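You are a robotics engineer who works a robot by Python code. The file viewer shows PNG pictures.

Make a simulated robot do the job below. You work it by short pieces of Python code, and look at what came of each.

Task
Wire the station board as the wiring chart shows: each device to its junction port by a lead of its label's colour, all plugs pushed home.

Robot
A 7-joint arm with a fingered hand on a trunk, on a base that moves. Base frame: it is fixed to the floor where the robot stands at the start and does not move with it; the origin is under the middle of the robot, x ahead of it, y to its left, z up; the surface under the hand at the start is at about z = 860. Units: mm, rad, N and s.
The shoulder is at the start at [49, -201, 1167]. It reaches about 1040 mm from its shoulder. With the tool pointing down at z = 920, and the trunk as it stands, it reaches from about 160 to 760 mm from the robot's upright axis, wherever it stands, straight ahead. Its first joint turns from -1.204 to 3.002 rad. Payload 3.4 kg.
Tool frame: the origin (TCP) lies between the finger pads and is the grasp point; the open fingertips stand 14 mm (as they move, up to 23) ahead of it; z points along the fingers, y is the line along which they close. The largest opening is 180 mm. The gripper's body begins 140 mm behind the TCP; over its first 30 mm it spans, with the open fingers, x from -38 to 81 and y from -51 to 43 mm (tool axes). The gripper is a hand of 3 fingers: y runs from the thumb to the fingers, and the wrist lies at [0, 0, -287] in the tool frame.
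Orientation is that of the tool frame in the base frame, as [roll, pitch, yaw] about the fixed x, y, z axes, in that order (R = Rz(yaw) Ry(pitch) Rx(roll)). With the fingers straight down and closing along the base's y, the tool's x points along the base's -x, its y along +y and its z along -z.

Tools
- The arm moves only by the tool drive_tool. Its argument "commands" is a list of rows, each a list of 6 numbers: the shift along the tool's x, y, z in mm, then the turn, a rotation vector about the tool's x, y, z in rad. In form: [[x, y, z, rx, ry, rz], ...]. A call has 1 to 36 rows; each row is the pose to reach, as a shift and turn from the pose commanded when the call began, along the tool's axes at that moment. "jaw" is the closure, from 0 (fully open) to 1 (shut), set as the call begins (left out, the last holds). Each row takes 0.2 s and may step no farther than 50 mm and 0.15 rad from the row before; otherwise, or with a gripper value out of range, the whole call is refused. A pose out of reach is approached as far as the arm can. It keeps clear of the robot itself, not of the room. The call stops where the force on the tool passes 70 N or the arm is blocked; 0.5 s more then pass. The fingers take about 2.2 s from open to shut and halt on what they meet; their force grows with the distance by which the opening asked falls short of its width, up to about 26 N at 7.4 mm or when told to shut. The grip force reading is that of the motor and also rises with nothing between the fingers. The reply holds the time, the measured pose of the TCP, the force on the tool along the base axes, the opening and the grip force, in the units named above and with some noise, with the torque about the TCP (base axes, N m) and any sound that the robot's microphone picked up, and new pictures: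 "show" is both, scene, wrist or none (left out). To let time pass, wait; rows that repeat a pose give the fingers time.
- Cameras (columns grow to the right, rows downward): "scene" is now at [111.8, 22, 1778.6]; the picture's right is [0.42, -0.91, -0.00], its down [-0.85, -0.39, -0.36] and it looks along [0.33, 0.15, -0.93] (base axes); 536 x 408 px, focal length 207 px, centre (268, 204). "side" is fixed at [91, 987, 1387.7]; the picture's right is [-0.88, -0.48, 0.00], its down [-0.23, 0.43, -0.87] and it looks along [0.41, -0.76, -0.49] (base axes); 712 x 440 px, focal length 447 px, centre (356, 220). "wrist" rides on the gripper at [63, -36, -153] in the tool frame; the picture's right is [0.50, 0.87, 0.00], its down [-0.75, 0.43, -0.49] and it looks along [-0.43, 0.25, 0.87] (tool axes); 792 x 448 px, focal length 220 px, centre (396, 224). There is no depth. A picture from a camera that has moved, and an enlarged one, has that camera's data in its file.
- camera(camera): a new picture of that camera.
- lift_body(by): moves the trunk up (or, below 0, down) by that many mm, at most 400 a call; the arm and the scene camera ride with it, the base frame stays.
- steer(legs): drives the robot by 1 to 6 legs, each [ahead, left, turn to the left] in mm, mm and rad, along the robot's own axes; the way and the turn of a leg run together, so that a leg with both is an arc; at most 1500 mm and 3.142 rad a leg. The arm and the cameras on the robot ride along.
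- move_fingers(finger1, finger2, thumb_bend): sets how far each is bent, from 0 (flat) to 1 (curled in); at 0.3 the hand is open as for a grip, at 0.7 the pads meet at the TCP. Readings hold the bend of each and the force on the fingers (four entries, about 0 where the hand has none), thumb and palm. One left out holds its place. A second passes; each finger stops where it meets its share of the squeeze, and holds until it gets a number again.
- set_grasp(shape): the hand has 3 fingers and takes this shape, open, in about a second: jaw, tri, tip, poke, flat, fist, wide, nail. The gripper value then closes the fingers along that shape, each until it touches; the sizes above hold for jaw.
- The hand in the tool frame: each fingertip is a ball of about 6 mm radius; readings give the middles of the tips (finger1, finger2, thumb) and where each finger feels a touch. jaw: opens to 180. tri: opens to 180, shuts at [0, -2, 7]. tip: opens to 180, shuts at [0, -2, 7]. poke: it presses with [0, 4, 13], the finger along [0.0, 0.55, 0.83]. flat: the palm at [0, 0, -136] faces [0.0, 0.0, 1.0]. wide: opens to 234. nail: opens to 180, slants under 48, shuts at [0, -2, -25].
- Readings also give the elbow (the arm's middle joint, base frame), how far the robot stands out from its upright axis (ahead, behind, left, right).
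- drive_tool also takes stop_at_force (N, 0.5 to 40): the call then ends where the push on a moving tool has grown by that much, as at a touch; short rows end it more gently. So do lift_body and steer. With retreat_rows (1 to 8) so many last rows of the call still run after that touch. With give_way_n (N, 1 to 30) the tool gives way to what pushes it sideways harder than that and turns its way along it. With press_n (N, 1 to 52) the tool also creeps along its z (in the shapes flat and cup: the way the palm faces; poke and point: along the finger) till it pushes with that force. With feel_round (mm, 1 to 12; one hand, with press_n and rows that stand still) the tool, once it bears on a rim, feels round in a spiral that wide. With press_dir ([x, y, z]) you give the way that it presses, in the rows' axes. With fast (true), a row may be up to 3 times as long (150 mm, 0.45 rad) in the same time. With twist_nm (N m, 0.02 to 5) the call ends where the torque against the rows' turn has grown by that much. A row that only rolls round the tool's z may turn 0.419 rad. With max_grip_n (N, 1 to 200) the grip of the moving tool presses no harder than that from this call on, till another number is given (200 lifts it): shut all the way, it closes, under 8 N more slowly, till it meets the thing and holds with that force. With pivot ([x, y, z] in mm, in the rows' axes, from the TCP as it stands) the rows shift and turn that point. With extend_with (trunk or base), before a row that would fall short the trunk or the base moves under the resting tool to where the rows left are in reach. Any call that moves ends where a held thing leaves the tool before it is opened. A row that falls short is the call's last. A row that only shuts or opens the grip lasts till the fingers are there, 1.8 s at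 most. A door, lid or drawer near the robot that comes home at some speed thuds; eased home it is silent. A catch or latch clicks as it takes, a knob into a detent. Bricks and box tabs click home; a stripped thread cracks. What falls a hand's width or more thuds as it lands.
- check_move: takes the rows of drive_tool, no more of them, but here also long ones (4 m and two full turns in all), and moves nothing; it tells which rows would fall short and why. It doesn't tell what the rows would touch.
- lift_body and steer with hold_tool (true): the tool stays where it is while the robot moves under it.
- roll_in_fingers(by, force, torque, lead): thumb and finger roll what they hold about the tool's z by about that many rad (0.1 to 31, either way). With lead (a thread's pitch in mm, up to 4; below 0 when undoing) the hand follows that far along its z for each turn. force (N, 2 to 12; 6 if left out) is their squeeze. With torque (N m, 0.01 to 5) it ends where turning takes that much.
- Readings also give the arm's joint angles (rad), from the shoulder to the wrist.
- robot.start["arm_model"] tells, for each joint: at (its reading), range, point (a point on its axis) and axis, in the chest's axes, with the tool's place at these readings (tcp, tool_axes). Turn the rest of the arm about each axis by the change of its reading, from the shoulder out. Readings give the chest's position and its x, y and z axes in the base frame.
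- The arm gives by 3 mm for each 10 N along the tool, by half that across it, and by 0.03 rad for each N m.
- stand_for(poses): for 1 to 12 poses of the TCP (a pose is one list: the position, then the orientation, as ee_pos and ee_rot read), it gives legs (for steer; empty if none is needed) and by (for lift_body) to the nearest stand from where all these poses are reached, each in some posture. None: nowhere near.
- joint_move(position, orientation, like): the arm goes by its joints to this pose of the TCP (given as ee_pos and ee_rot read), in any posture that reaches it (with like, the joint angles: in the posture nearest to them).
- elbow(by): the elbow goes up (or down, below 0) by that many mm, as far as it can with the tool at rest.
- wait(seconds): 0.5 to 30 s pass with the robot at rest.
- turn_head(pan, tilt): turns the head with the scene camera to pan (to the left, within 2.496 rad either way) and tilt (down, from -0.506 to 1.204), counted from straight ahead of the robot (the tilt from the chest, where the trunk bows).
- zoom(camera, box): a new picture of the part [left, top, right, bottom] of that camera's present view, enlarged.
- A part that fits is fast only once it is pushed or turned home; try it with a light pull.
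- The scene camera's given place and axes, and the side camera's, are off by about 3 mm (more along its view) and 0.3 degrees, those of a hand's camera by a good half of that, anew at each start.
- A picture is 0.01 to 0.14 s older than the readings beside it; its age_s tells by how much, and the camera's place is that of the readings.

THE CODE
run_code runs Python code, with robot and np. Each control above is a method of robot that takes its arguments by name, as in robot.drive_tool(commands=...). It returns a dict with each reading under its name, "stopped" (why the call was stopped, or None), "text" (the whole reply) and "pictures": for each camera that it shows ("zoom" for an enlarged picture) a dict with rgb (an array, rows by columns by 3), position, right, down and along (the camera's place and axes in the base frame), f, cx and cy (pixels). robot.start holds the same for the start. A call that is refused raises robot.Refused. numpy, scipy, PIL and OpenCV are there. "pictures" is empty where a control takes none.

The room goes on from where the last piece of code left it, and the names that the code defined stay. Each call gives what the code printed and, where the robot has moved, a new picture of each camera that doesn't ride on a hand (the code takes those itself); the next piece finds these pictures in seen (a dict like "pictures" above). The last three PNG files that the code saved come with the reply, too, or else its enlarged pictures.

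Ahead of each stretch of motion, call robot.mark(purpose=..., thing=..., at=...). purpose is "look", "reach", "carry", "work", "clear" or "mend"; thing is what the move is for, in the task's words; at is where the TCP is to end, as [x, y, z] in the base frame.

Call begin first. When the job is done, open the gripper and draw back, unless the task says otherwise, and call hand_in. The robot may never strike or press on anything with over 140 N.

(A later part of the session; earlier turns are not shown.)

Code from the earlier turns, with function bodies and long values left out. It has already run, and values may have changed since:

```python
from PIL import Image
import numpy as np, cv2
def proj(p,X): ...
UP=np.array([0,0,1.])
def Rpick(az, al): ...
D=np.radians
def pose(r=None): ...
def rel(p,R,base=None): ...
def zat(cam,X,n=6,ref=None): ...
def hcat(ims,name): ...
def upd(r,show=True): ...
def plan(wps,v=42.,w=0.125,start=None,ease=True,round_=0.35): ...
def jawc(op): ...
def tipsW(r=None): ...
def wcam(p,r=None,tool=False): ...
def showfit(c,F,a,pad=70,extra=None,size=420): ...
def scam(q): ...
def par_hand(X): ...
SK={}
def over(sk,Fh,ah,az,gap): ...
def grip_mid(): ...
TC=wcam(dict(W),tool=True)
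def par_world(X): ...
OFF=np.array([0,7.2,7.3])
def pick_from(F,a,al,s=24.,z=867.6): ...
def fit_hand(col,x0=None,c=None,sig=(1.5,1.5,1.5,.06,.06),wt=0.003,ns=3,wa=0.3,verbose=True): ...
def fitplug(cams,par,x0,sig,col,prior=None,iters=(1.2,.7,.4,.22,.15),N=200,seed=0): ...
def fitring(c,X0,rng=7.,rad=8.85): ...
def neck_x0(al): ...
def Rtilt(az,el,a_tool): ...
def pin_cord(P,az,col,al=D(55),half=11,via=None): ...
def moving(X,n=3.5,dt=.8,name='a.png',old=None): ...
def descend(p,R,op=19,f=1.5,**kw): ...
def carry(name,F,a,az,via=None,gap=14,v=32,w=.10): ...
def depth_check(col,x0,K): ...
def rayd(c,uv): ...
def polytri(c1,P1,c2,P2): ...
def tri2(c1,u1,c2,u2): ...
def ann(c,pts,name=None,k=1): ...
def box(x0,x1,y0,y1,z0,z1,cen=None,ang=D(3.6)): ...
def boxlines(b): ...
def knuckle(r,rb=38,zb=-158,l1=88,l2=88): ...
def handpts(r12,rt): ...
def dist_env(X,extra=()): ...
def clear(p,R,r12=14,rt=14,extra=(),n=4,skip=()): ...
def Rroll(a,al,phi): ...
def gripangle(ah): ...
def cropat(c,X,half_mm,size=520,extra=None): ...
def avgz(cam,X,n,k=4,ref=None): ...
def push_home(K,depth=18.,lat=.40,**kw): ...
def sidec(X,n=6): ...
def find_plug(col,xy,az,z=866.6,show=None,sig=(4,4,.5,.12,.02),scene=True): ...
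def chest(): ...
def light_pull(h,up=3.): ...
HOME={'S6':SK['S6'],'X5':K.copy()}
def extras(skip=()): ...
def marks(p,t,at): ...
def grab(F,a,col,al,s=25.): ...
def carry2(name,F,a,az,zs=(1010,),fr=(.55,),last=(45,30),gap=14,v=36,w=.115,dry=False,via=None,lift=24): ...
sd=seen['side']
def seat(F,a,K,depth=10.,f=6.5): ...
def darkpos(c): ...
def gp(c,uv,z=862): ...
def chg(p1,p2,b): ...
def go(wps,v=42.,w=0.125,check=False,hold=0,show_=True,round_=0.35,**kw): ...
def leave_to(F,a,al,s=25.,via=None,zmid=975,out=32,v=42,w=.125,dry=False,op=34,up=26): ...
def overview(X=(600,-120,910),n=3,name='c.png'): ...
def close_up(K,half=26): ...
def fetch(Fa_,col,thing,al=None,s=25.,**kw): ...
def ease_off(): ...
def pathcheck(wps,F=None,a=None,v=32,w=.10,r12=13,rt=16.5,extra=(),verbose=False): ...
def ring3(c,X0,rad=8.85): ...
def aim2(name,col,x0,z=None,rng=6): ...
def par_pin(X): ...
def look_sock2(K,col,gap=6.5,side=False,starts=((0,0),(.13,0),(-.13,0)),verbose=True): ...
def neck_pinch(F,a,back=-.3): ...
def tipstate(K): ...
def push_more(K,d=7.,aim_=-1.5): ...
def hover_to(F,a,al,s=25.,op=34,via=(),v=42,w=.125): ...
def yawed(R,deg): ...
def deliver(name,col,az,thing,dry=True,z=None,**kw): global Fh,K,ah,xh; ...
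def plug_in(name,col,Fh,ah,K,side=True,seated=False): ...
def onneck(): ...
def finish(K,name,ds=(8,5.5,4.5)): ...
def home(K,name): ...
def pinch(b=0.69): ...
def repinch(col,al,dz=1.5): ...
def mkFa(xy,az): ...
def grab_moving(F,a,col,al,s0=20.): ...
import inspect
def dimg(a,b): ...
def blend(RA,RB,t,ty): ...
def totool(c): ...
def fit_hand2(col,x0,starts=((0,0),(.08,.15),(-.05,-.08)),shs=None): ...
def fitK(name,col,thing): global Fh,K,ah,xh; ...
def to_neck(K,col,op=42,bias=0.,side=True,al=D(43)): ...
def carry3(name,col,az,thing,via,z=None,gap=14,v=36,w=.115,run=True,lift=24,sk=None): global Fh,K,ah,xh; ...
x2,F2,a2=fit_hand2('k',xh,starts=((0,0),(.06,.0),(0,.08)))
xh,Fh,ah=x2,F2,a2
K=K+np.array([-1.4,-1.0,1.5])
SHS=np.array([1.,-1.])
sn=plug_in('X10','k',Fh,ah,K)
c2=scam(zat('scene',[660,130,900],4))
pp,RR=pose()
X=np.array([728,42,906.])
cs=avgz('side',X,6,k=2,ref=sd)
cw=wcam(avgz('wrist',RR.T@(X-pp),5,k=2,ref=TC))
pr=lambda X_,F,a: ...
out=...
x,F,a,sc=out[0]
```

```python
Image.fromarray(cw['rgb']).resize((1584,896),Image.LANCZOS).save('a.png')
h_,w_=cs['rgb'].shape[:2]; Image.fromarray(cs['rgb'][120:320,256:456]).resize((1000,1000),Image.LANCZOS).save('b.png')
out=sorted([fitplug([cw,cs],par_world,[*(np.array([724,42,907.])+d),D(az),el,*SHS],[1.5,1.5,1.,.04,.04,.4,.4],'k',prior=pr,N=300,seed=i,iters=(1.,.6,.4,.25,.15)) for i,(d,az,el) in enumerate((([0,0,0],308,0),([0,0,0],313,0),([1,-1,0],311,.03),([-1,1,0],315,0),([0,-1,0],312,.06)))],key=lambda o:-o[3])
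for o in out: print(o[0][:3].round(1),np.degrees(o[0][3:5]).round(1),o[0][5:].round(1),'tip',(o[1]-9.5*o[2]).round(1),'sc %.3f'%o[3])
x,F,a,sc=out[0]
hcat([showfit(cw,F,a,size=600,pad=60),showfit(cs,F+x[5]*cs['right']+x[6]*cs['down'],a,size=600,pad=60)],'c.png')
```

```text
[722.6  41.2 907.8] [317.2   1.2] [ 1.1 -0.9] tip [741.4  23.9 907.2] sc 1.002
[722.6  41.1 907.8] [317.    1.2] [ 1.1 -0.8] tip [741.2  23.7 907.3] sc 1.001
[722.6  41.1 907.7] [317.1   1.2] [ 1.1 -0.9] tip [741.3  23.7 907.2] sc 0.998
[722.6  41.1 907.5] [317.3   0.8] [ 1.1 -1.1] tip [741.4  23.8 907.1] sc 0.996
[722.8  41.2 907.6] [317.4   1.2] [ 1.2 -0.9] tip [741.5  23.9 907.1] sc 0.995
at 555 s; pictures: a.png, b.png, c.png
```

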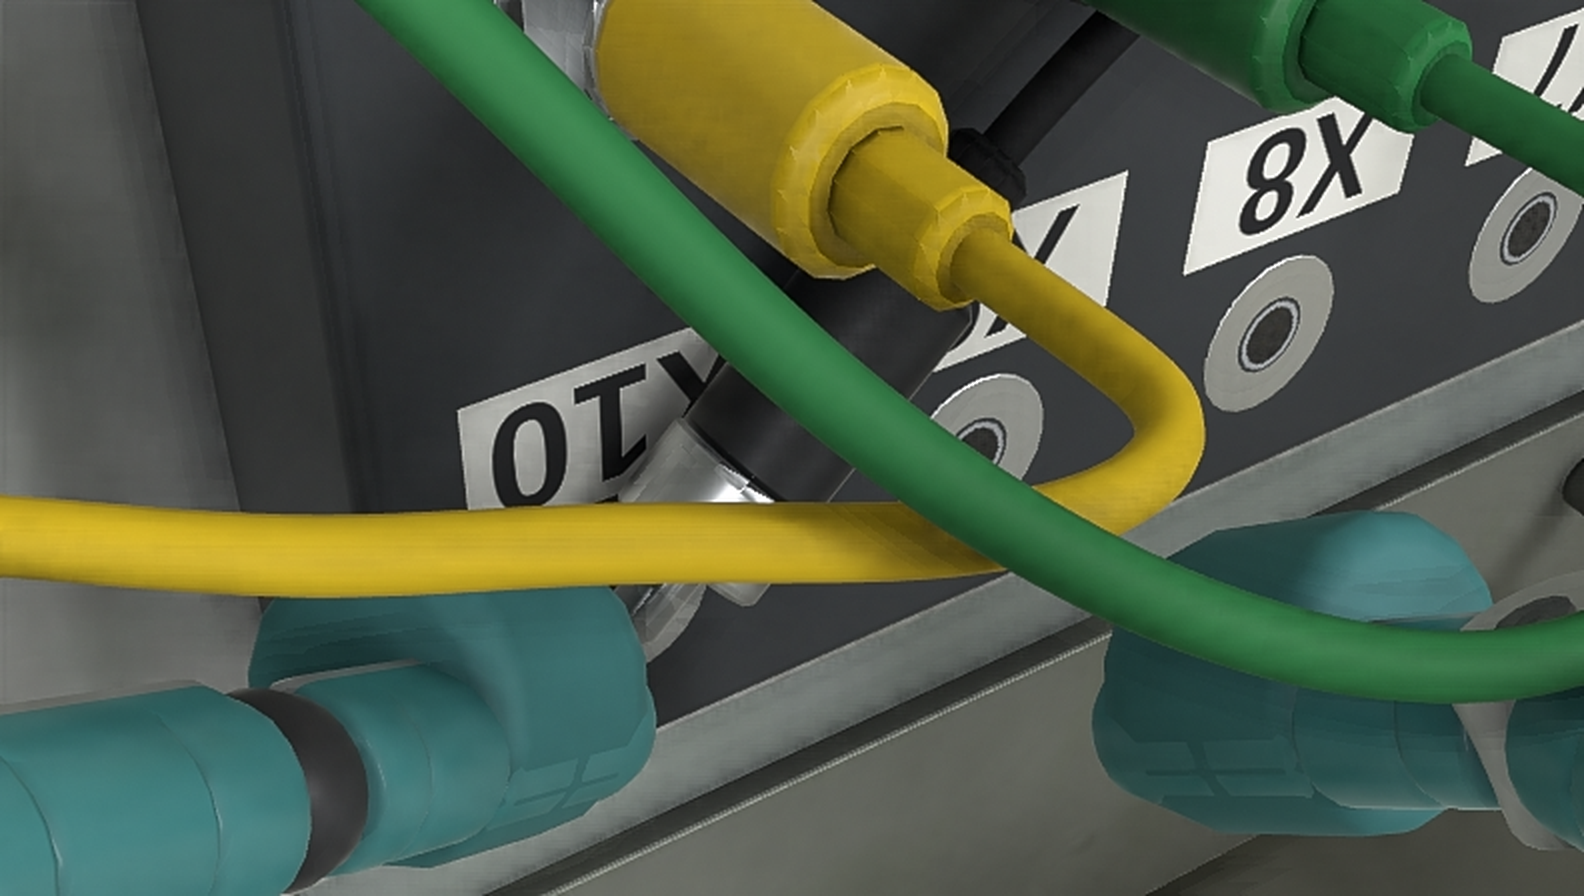

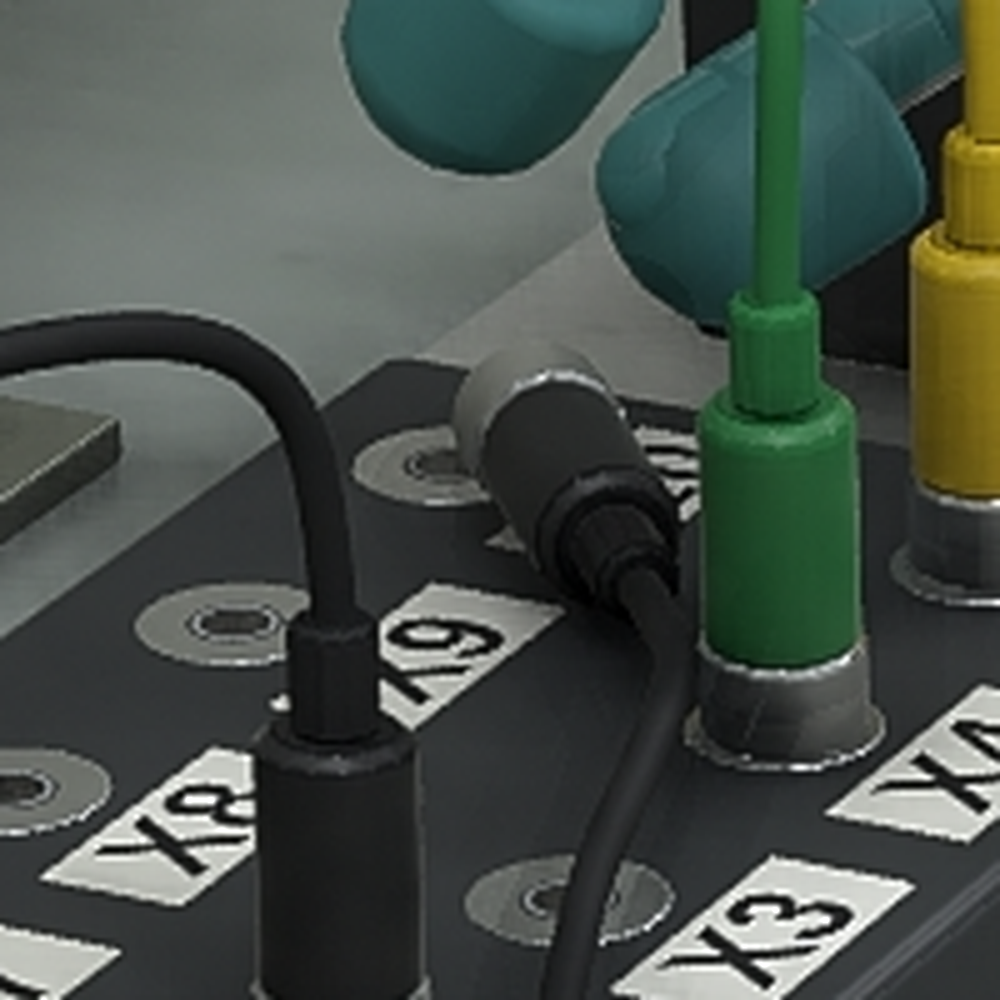

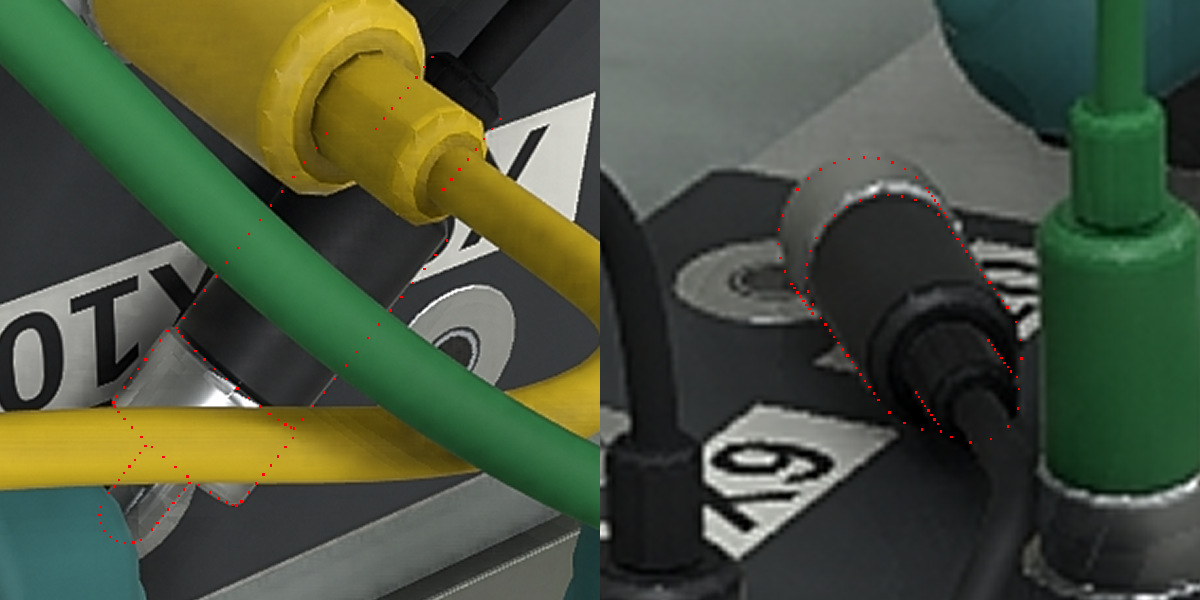

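```python
FL,aL=F.copy(),a.copy(); aL[2]=0; aL/=np.linalg.norm(aL)
ex=[(k,v+np.array([1.5,1.5,1])) for k,v in HOME.items()]
for al in(42,48,54):
  for dy in(-5,0,5):
    a_=yawed(np.eye(3),dy)@aL; P=FL+25*aL; P[2]=908.3; R=Rpick(np.arctan2(-a_[1],-a_[0]),D(al)); p=P-R@OFF
    print(al,dy,clear(p,R,15.5,16,extra=ex,n=4,skip=('J',)))
pp,RR=pose(); pL,RL=pick_from(FL,aL,D(48),s=25,z=908.3)
hv=pL+np.array([14,-8,32.])
wL=[(pp+[2,0,22],RR),(np.array([745,25,1010.]),blend(RR,RL,.35,.35)),(np.array([746,32,1005.]),blend(RR,RL,.85,.85)),(hv,RL)]
pl=pathcheck(wL+[(pL,RL)],r12=20,rt=23,extra=ex,v=36,w=.115)
```

```text
42 -5 [(2.1, 'plugX4', 'f1'), (5.8, 'plugX5', 'f1'), (8.0, 'plugX2', 'f2'), (34.1, 'plate', 'f1tip')]
42 0 [(3.8, 'plugX5', 'f1'), (4.7, 'plugX2', 'f2'), (5.1, 'plugX4', 'f1'), (34.1, 'plate', 'f1tip')]
42 5 [(1.8, 'plugX5', 'f1'), (4.3, 'plugX2', 'f2'), (8.2, 'plugX4', 'f1'), (34.1, 'plate', 'f1tip')]
48 -5 [(2.6, 'plugX4', 'f1'), (5.3, 'plugX5', 'f1'), (16.9, 'plugX2', 'f2'), (34.2, 'plate', 'f1tip')]
48 0 [(3.3, 'plugX5', 'f1'), (5.6, 'plugX4', 'f1'), (13.9, 'plugX2', 'f2'), (34.2, 'plate', 'f1tip')]
48 5 [(1.4, 'plugX5', 'f1'), (8.6, 'plugX4', 'f1'), (11.8, 'plugX2', 'f2'), (34.2, 'plate', 'f1tip')]
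54 -5 [(3.3, 'plugX4', 'f1'), (4.7, 'plugX5', 'f1'), (25.9, 'plugX2', 'f2'), (34.2, 'plate', 'f1tip')]
54 0 [(2.8, 'plugX5', 'f1'), (6.3, 'plugX4', 'f1'), (22.2, 'plugX2', 'f2'), (34.2, 'plate', 'f1tip')]
54 5 [(1.1, 'plugX5', 'f1'), (9.3, 'plugX4', 'f1'), (19.8, 'plugX2', 'f2'), (34.2, 'plate', 'f1tip')]
20 rows; [(-0.4, 'plugX5', 'f1', 18), (2.1, 'J', 'f1tip', 19), (8.3, 'plugX4', 'f1', 19), (43.5, 'chart', 'f2', 6)] every row is in reach
at 555 s; pictures: scene, side
```

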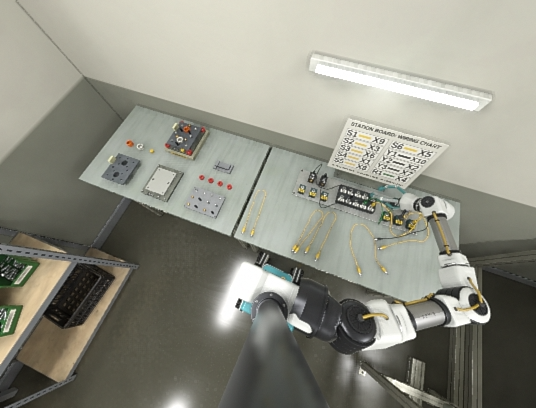

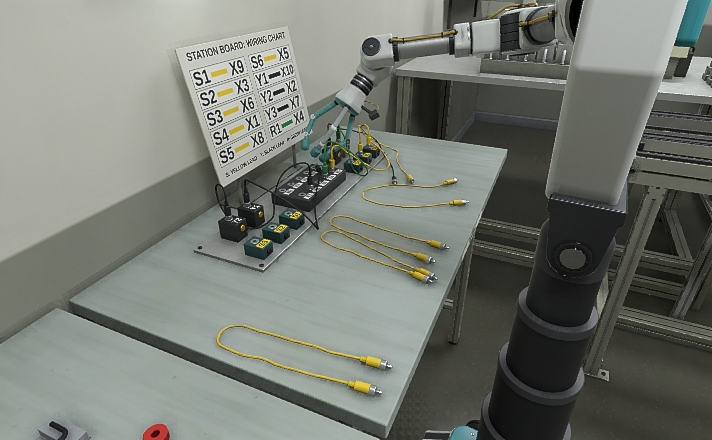

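```python
aL2=yawed(np.eye(3),-2)@aL; P=FL+25*aL; P[2]=908.3; RL=Rpick(np.arctan2(-aL2[1],-aL2[0]),D(46)); pL=P-RL@OFF
hv=pL+np.array([9,7,38.]); pp,RR=pose()
wL=[(pp+[2,0,22],RR),(np.array([745,28,1010.]),blend(RR,RL,.35,.35)),(np.array([742,45,1008.]),blend(RR,RL,.88,.88)),(hv,RL)]
pl=pathcheck(wL,r12=20,rt=20,extra=ex,v=36,w=.115)
marks('mend','fallen black plug on the junction box',pL)
r=go(wL,v=36,w=.115,jaw=jawc(26),max_grip_n=10)
pp,RR=pose(); cw=wcam(avgz('wrist',RR.T@(FL+16*aL-pp),4,k=2,ref=TC)); cs=zat('side',FL+16*aL,6,ref=sd)
pr=lambda X_,F,a: .01*(F[:,2]-906.8)**2+20*(X_[:,4]-.01)**2
out=sorted([fitplug([cw],par_world,[*(FL+16*aL+d),D(317),.01],[2.5,2.5,.8,.06,.02],'k',prior=pr,N=260,seed=i) for i,d in enumerate(([0,0,-.5],[-2,-2,-1]))],key=lambda o:-o[3])
for o in out: print(o[0][:3].round(1),np.degrees(o[0][3:5]).round(1),'sc %.3f'%o[3])
x,F,a,sc=out[0]; hcat([showfit(cw,F,a,size=600,pad=260)],'a.png'); pc=overview((690,70,930),4)
```

```text
20 rows; [(11.2, 'plugX4', 'f1', 19), (15.7, 'plugX5', 'f1', 19), (40.1, 'J', 'f1tip', 19), (43.3, 'chart', 'f2', 6)] every row is in reach
t 559.9 stop: None | p [726.2, 54.1, 954.6] F [2.0, -1.7, 2.8] M [-0.01, 0.06, 0.07] open 26.5 grip 0.1 
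   ff [0.0, 0.0, 0.1, 0.0, 0.0, 0.0] tips [[16.1, 7.9, 7.0], [-16.9, 9.5, 6.9], [-0.1, -19.7, 7.2]] q [1.414, 0.728, -1.946, 1.878, 0.611, -1.56, -0.972]
   >> ["joints allow a turn about the tool's z of: [5.411, -2.269]", 'stops so far: 1']
[727.5  51.1 906.9] [303.5   0.5] sc 0.366
[724.3  40.1 907. ] [323.6   0.6] sc 0.358
at 560 s; pictures: scene, side, a.png, c.png
```

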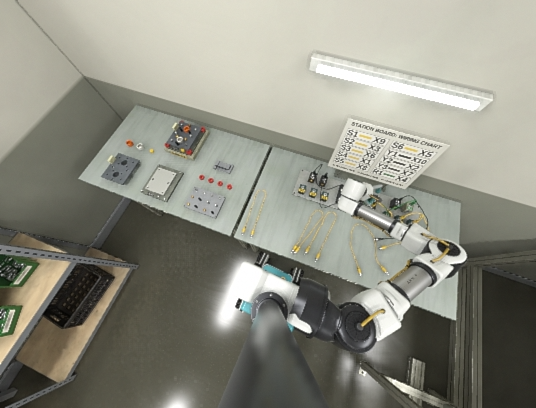

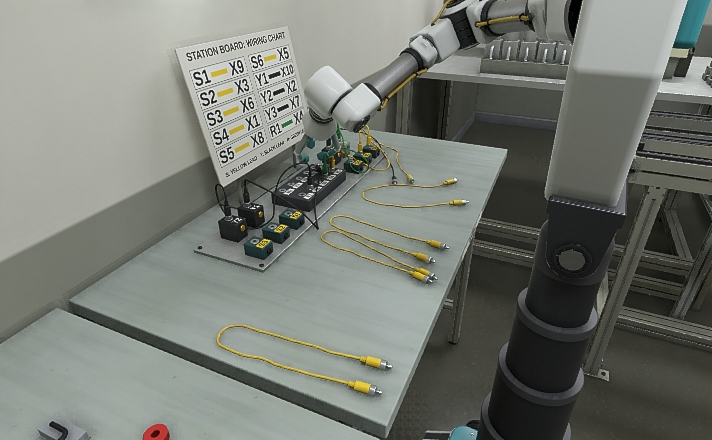

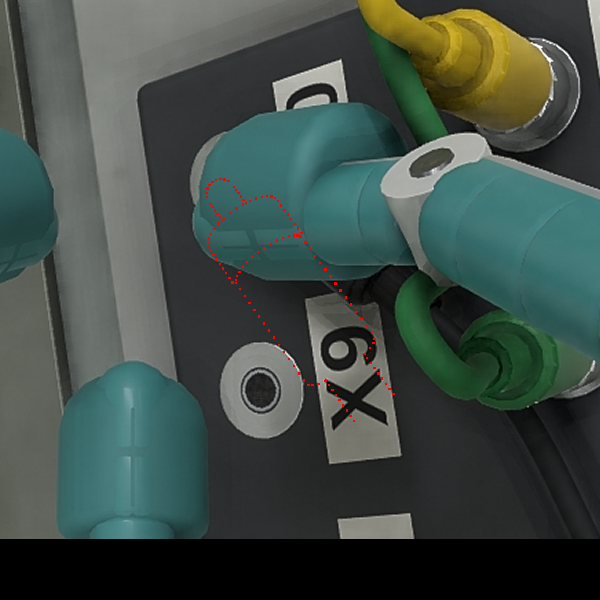

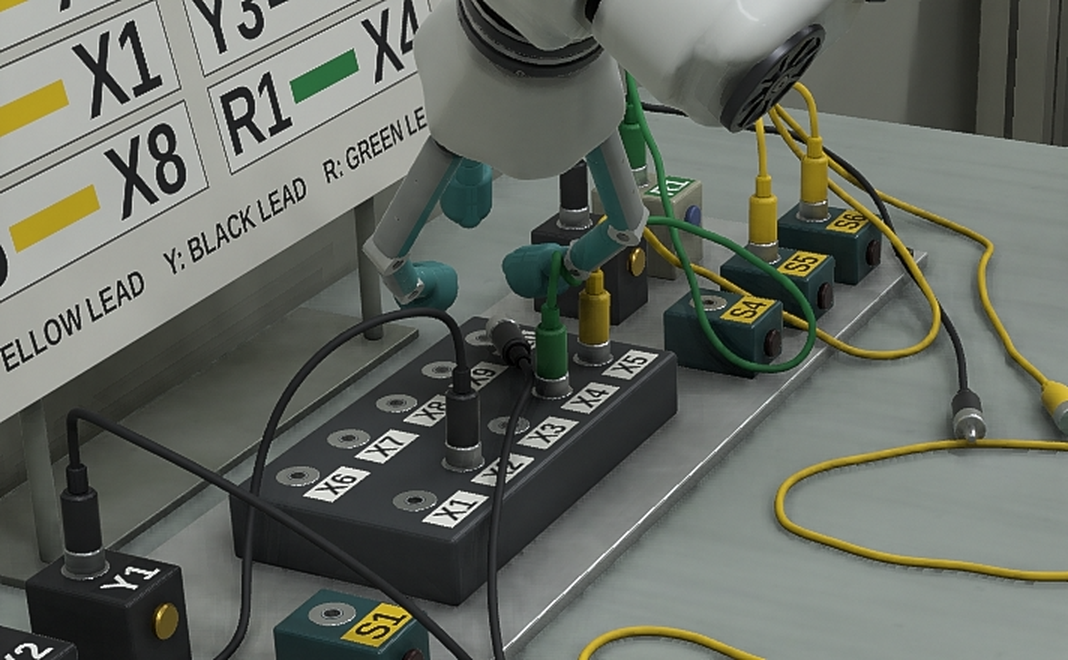

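```python
pp,RR=pose(); X9e=K+np.array([-2.5,39.9,0]); print(K,X9e)
ck=wcam(avgz('wrist',RR.T@(X9e-pp),6,k=3,ref=TC)); K9,s1=fitring(ck,X9e,7); K3,rad,n=ring3(ck,K9); print(K9,s1,K3,rad,n,'dz',(1-8.85/rad)*(ck['position'][2]-K9[2]),'cam',ck['position'])
cs=avgz('side',[705,50,935],6,k=2,ref=sd); Image.fromarray(cs['rgb']).resize((1424,880),Image.LANCZOS).save('a.png')
cw=wcam(zat('wrist',[25,15,-10],2,ref=TC)); im=Image.fromarray(cw['rgb']).resize((1584,896),Image.LANCZOS)
from PIL import ImageDraw
d=ImageDraw.Draw(im); P,nm=handpts(19,20); Pw=pp+P[:,:3]@RR.T
for u,v in proj(cw,Pw[nm=='f1'])*2: d.ellipse([u-4,v-4,u+4,v+4],fill='red')
im.save('b.png')
im=Image.open('a.png'); d=ImageDraw.Draw(im)
for u,v in proj(cs,Pw[(nm=='f1')|(nm=='f2')]+SHS[0]*cs['right']+SHS[1]*cs['down'])*2: d.ellipse([u-4,v-4,u+4,v+4],fill='red')
im.save('a.png')
```

```text
[744.4  28.6 900.8] [741.9  68.5 900.8]
[739.   67.4 900.8] 1.250888705253601 [738.95  67.39 900.8 ] 8.72257554058168 115 dz -2.761602228406648 cam [ 626.03   64.51 1089.84]
at 560 s; pictures: b.png, a.png
```

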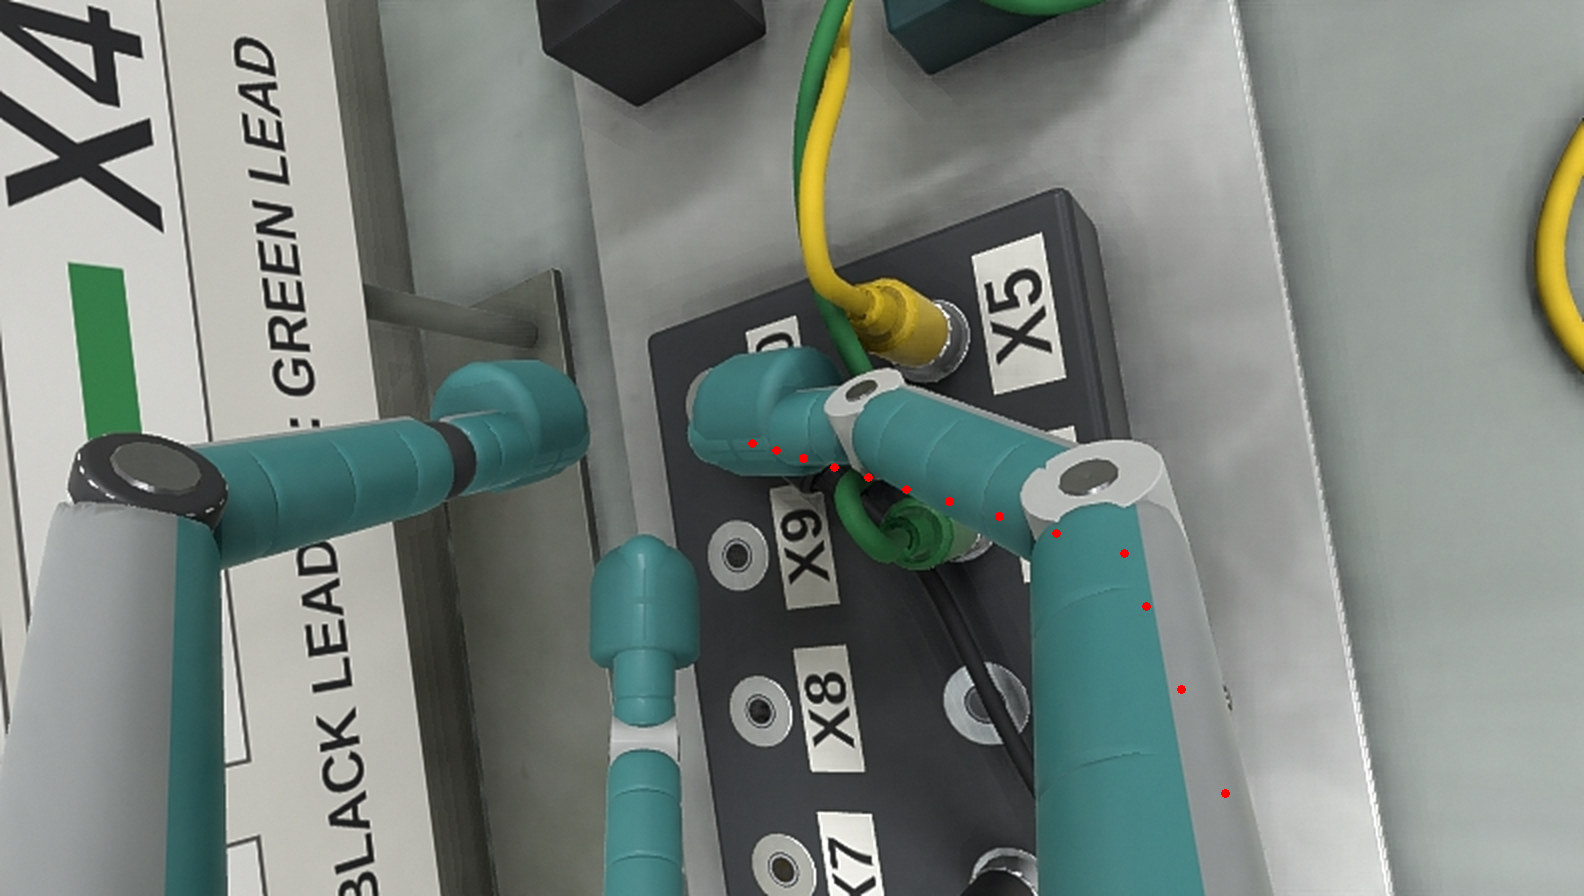

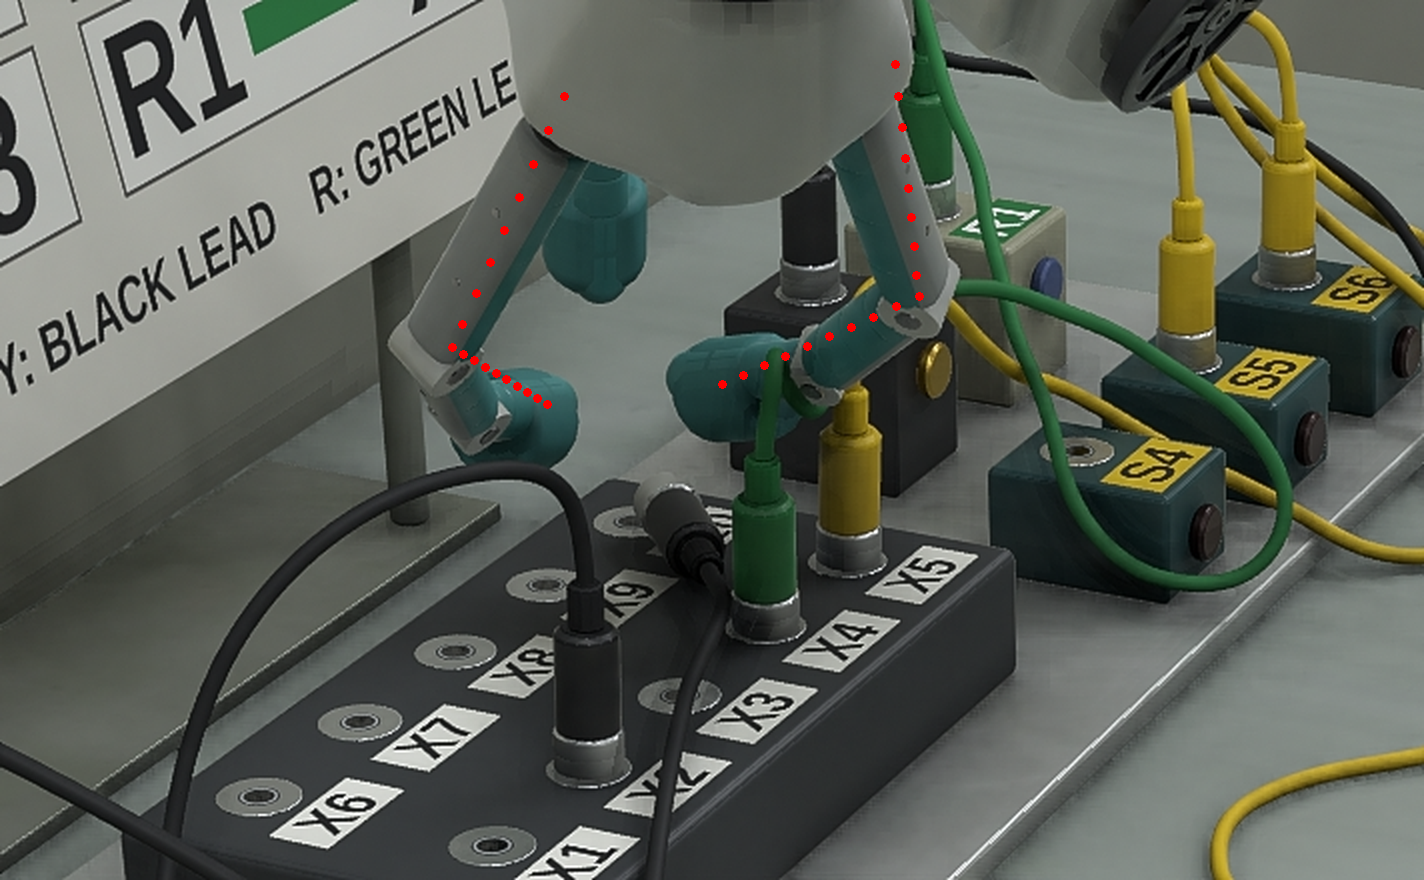

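```python
FL2=FL+np.array([-1.3,-1.1,-2.5]); P=FL2+25.5*aL; P[2]=905.8; pL=P-RL@OFF; u=np.array([np.cos(D(347)),np.sin(D(347)),0]); pp,RR=pose()
wC=[(np.array([728,52,992.]),RL),(pL+u*57+UP*76,RL),(pL+u*56+UP*56,RL),(pL+u*36+UP*27,RL),(pL+u*12+UP*18,RL),(pL+u*2+UP*13,RL)]
pl=plan(wC,v=24,w=.1,round_=.3)
rows=[[float(x) for x in rel(*q)] for q in pl]; print(len(rows),robot.check_move(commands=rows)['text'][:60])
n1=next(i for i,q in enumerate(pl) if q[0][0]>755 and q[0][2]<975)
r=upd(robot.drive_tool(commands=rows,jaw=jawc(21)))
print(tipsW().round(1),pL)
cs=zat('side',[705,50,935],6,ref=sd); Image.fromarray(cs['rgb']).resize((1424,880),Image.LANCZOS).save('a.png')
cw=wcam(zat('wrist',[10,12,5],3,ref=TC)); im=Image.fromarray(cw['rgb']).resize((1188,672),Image.LANCZOS); d=ImageDraw.Draw(im)
for u_,v_ in proj(cw,np.array([FL2+aL*s for s in(-9.5,0,8,16,24,32,44)]))*1.5: d.ellipse([u_-4,v_-4,u_+4,v_+4],fill='red')
im.save('b.png')
```

```text
9 every row is in reach
fingertips at the last pose, as now be
t 562.4 stop: None | p [715.4, 45.7, 930.2] F [1.8, -0.1, 2.0] M [0.0, 0.08, -0.01] open 20.2 grip 0.0 
   ff [0.0, 0.0, 0.0, 0.0, 0.1, 0.0] tips [[12.9, 7.9, 7.2], [-14.2, 7.5, 7.2], [-0.1, -17.6, 6.5]] q [1.386, 0.744, -1.986, 1.876, 0.562, -1.52, -0.934]
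   >> ["joints allow a turn about the tool's z of: [5.411, -2.269]", 'stops so far: 1']
[[705.9  37.1 919.4]
 [725.2  56.1 919.9]
 [727.6  33.6 937.7]] [714.45  46.48 916.05]
at 562 s; pictures: scene, side, a.png, b.png
```

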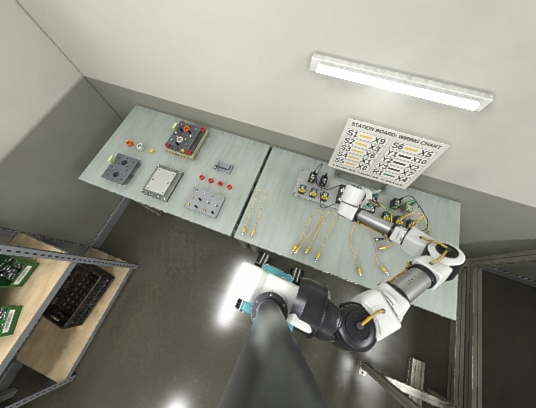

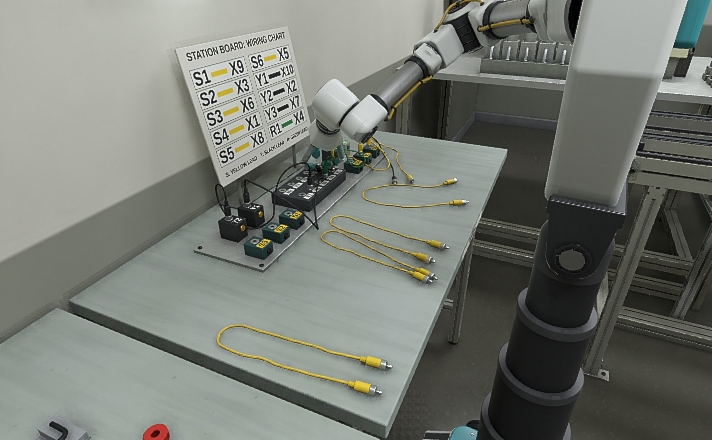

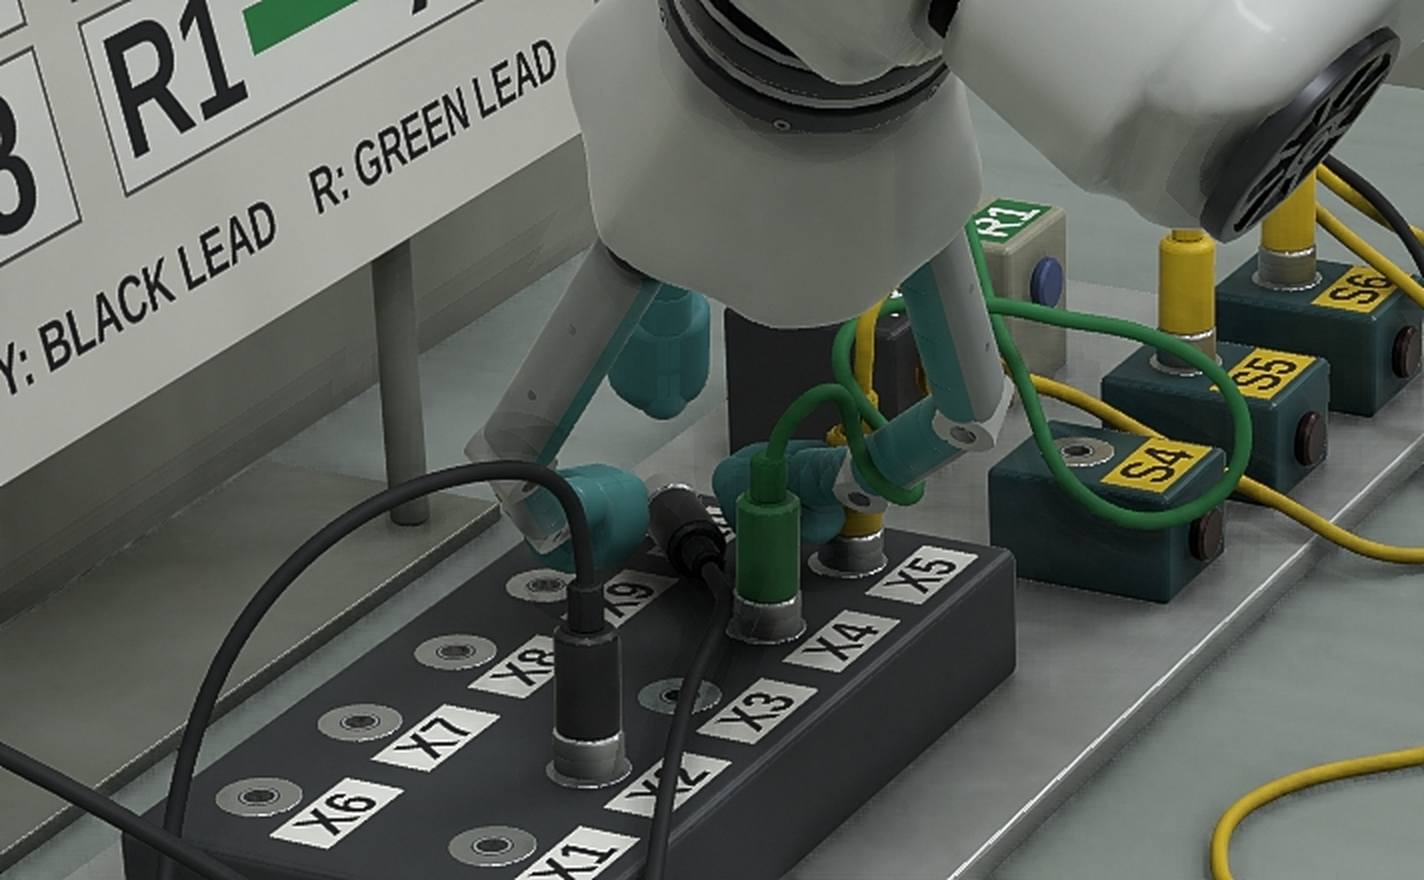

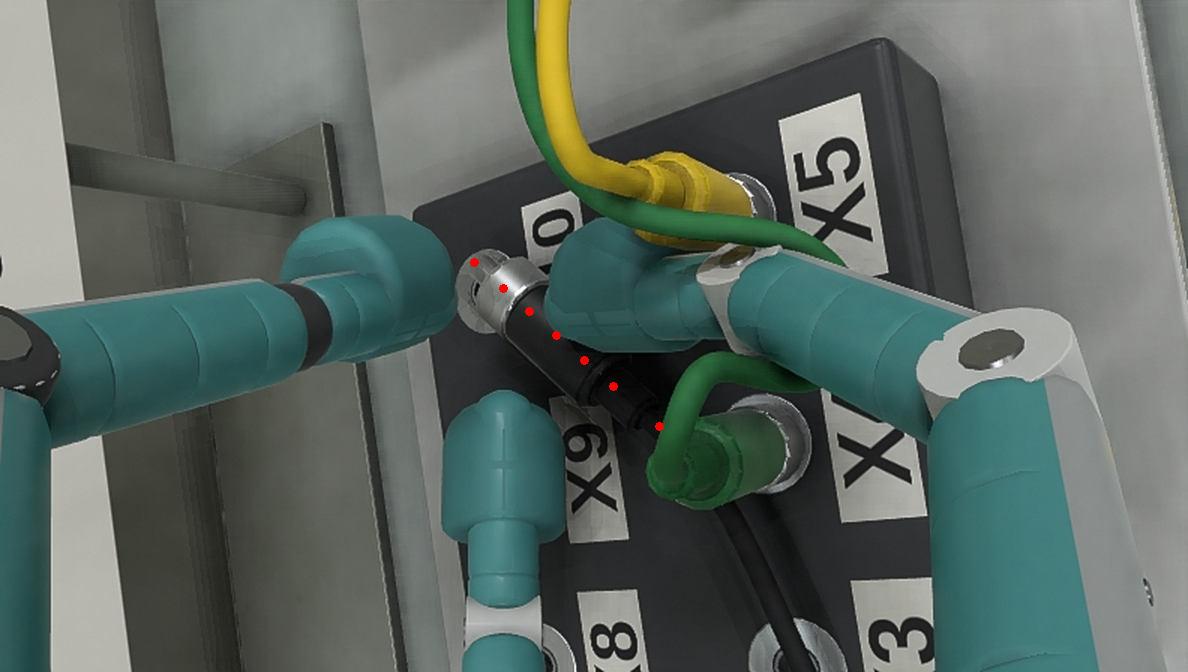

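```python
pp,RR=pose(); tgt=pL+np.array([.2,.2,0])
rows=[[float(x) for x in rel(pp+(tgt-pp)*np.array([min(1,k*2),min(1,k*2),k]),RL)] for k in(.2,.42,.62,.78,.88,.96,1.03,1.1)]
r=upd(robot.drive_tool(commands=rows,jaw=jawc(19),stop_at_force=4.5)); print(tipsW().round(1))
cs=zat('side',[705,50,935],6,ref=sd); Image.fromarray(cs['rgb']).resize((1068,660),Image.LANCZOS).save('b.png')
if tipsW()[:2,2].mean()<907.5:
    r=pinch(); xh,Fh,ah,c=fit_hand('k',x0=[0,6,9.5,0.03,D(46)],ns=2); ga=gripangle(ah); print('grip angle',ga); hcat([showfit(c,Fh,ah,size=500,pad=150)],'a.png')
```

```text
t 564.7 stop: None | p [715.0, 47.7, 916.6] F [-0.1, 0.6, 6.0] M [-0.01, 0.14, -0.02] open 18.8 grip 0.0 
   ff [1.8, 2.0, 0.0, 0.0, 0.0, 0.0] tips [[14.0, 7.1, 7.4], [-12.9, 7.4, 7.0], [-0.2, -16.0, 7.1]] q [1.365, 0.724, -1.993, 1.848, 0.555, -1.517, -0.929]
   >> ['touch: [[12.0, 9.7, 14.1], [-11.2, 8.9, 14.4], -]', "joints allow a turn about the tool's z of: [5.411, -2.269]", 'stops so far: 1']
[[705.1  37.7 906.5]
 [723.7  57.1 906.3]
 [726.8  36.3 922.6]]
t 565.5 stop: None | p [713.3, 47.4, 917.1] F [0.4, -0.1, 5.4] M [-0.04, 0.11, -0.01] open 17.5 grip 0.0 
   ff [2.1, 2.5, 0.1, 0.0, 0.0, 0.0] tips [[12.5, 7.0, 6.9], [-12.9, 7.4, 7.0], [-0.2, -16.0, 7.1]] q [1.365, 0.726, -1.993, 1.852, 0.553, -1.518, -0.929]
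   >> ['touch: [[10.6, 11.4, 14.6], [-11.0, 10.0, 15.2], -]', "joints allow a turn about the tool's z of: [5.411, -2.269]", 'stops so far: 1']
t 566.8 stop: None | p [713.4, 48.2, 917.4] F [0.1, 0.1, 3.8] M [-0.03, 0.06, 0.03] open 8.1 grip 6.1 
   ff [5.2, 7.0, 0.0, 0.0, 0.0, 0.1] tips [[9.7, 5.3, 8.6], [-11.0, 5.1, 8.6], [-0.2, -16.0, 7.1]] q [1.365, 0.726, -1.993, 1.852, 0.553, -1.517, -0.929]
   >> ['mean force: [0.38, 0.37, 3.69]', 'touch: [[6.9, 4.3, 7.3], [-8.6, 4.6, 9.7], -]', 'stops so far: 1']
[[708.1, 39.7, 907.6], [722.8, 54.3, 907.6]]
hand fit [-1.25  2.18 10.22] yaw/al [-0.6 37.4] s_pinch 27.1 high -1.4 sc 0.482 tip [ -1.6  -18.17  36.83] others [([0.3, 39.4], 0.463)]
grip angle (-14.2, 20.7)
at 567 s; pictures: scene, side, b.png, a.png
```

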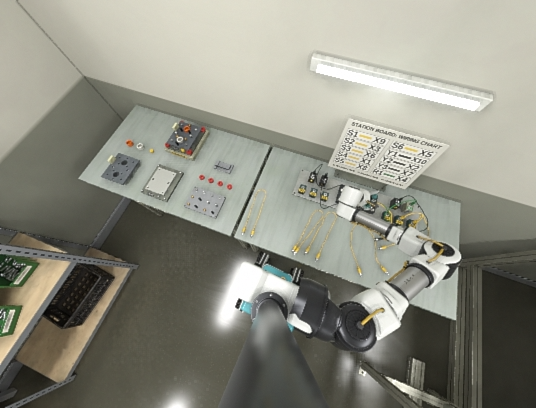

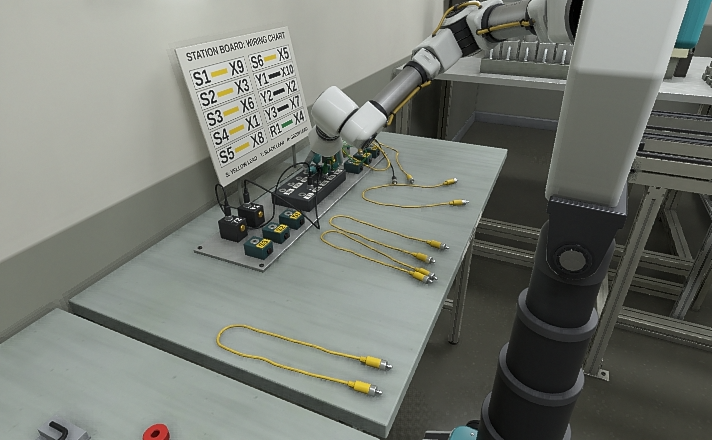

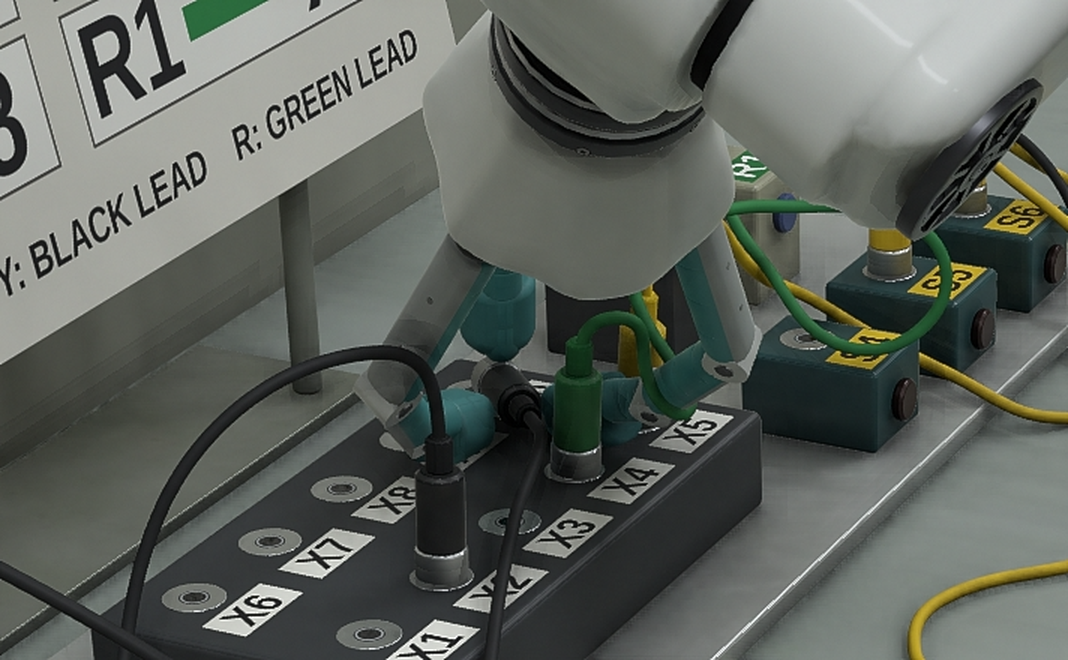

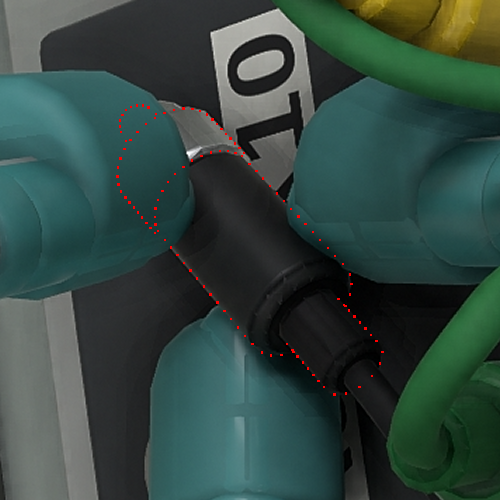

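```python
SK['X10']=np.array([743.5,28,900.])
xh=np.array([-1.2,2.6,10.2,0,D(41)]); Fh,ah=[v[0] for v in par_hand(xh[None])]
def knuckle3(r):
    return np.array([r+19,-22.]),np.array([r+46,-72.])
def handpts(r12,rt):
    P=[];nm=[]
    for name,u,r in (('f1',(.866,.5),r12),('f2',(-.866,.5),r12),('th',(0,-1),rt)):
        j,k=knuckle3(r); T=np.array([r,7.]); dd=(T-j)/np.linalg.norm(T-j)
        seq=[(T,6),(T+dd*6.5,2),(T+(j-T)*.3,10.5),(T+(j-T)*.5,10.5),(j,8)]+[(j+(k-j)*t,7.5+2*t) for t in np.linspace(.2,1,5)]+[(k+(np.array([42,-158])-k)*t,11) for t in np.linspace(.1,1,8)]
        for i,(q,rad) in enumerate(seq): P.append([u[0]*q[0],u[1]*q[0],q[1],rad]); nm.append(name+('tip' if i<2 else ''))
    for q,n in (([63,-36,-155,22],'cam'),([0,0,-185,55],'palm'),([0,0,-240,40],'wrist'),([0,0,-287,55],'wrist')): P.append(q); nm.append(n)
    return np.array(P,float),np.array(nm)
pp,RR=pose()
for az in(258,268,278):
    p,R=over(SK['X10'],Fh,ah,D(az),14)
    w_=[(pp+[1,0,30],RR),(pp+[12,-3,75],blend(RR,R,.05,0)),(np.array([738,35,1015.]),blend(RR,R,.45,.45)),(p+[0,0,35],blend(RR,R,.95,.95)),(p,R),(p-UP*26,R)]
    print(az); pathcheck(w_,Fh,ah,v=30,w=.115,extra=extras()); print('   ',clear(p-UP*22,R,13,16,extra=extras(),n=4))
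```

```text
258
20 rows; [(-13.0, 'J', 'plug', 19), (2.9, 'plugX4', 'f1', 0), (2.9, 'plugX5', 'f1', 0), (22.8, 'Y3', 'th', 19)] every row is in reach
    [(9.5, 'J', 'th'), (19.2, 'plugX5', 'f1'), (26.5, 'Y3', 'th'), (32.8, 'plugY3', 'th')]
268
19 rows; [(-13.0, 'J', 'plug', 18), (2.9, 'plugX4', 'f1', 0), (2.9, 'plugX5', 'f1', 0), (14.4, 'plugY3', 'th', 18)] every row is in reach
    [(9.5, 'J', 'th'), (14.9, 'plugY3', 'th'), (19.4, 'plugX5', 'f1'), (23.8, 'Y3', 'th')]
278
19 rows; [(-13.0, 'J', 'plug', 18), (-0.6, 'plugY3', 'th', 18), (2.9, 'plugX4', 'f1', 0), (2.9, 'plugX5', 'f1', 0)] would fall short: row 17, 18, 19 (row 17: the arm is stretched; short by 17.0 mm and 0.052 rad; the last pose is in reach with the trunk moved by -100.0 mm; with extend_with the robot looks for a place from which the rows are in reach)
fingertips at the last pose, as now bent (base frame): [[734.0, 27.0, 922.0], [755.0, 30.0, 922.0], [746.0, 11.0, 910.0]]
    [(1.0, 'plugY3', 'th'), (9.5, 'J', 'th'), (20.7, 'plugX5', 'f1'), (23.7, 'Y3', 'th')]
at 567 s; pictures: scene, side
```

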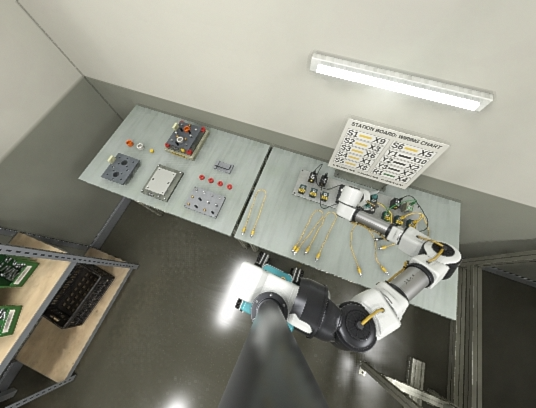

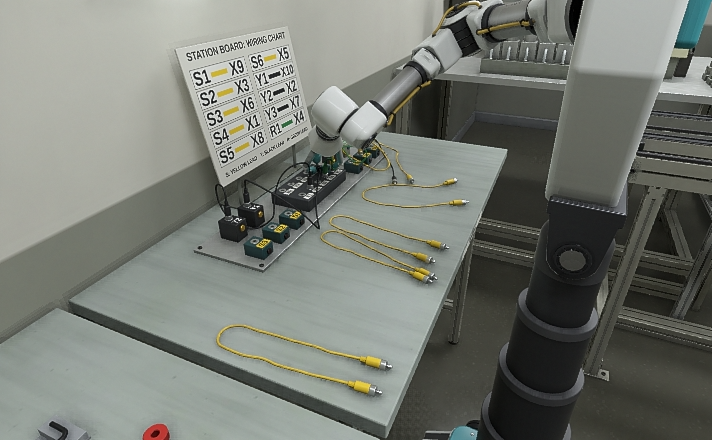

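```python
pp,RR=pose(); p,R=over(SK['X10'],Fh,ah,D(262),14)
w_=[(pp+[1,0,30],RR),(pp+[14,-5,56],blend(RR,R,.1,0.03)),(np.array([741,31,980.]),blend(RR,R,.5,.45)),(p+[0,0,20],blend(RR,R,.95,.95)),(p,R)]
pathcheck(w_,Fh,ah,v=26,w=.115,extra=extras())
marks('mend','second black lead, second plug to X10',p-UP*14)
r=go(w_,v=26,w=.115); print(gripangle(ah))
xh,Fh,ah=fit_hand2('k',xh); Image.open('a.png').save('b.png')
x_,F_,a_,K=aim2('X10','k',xh,z=900.8)
pc=overview((680,120,920),3)
```

```text
18 rows; [(2.9, 'plugX4', 'f1', 0), (2.9, 'plugX5', 'f1', 0), (13.0, 'J', 'plug', 17), (31.5, 'plugY3', 'th', 17)] every row is in reach
t 571.0 stop: None | p [743.2, 18.9, 954.4] F [-0.2, 0.6, 0.7] M [-0.06, 0.0, 0.01] open 9.6 grip 4.7 
   ff [4.6, 4.5, 0.0, 0.1, 0.0, 0.1] tips [[10.4, 7.0, 7.6], [-11.4, 5.7, 9.9], [-0.2, -16.0, 7.1]] q [1.248, 0.84, -1.297, 0.983, 2.086, -1.326, -1.44]
   >> ['touch: [[6.2, 5.4, 7.9], [-8.2, 5.3, 7.6], -]', "joints allow a turn about the tool's z of: [4.712, -1.571]", 'stops so far: 1']
(-20.9, 22.0)
[-1.6  3.7  9.5] [ 1.8 42.5] [ 1.  -2.7] tip [ -0.5 -18.9  34.2] sc 1.047
[-1.6  3.7  9.5] [ 1.8 42.5] [ 1.  -2.7] tip [ -0.5 -18.9  34.2] sc 1.047
[-1.6  3.7  9.5] [ 1.8 42.5] [ 0.9 -2.6] tip [ -0.5 -18.9  34.2] sc 1.046
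hand fit [([-1.7, 3.6, 10.3], [1.2, 41.7], [-1.0, -18.6, 35.3], 0.484), ([-1.8, 3.9, 10.4], [1.5, 41.6], [-0.9, -18.4, 35.4], 0.466)]
ring [742.3  28.3 900.8] 1.16 refined [742.23  28.16 900.8 ] radius 8.75 n 74 -> dz -1.7
tip-socket [ 3.07 -0.45 14.76] axis [0.02 0.01 1.  ]
at 571 s; pictures: scene, side, b.png, a.png, c.png
```

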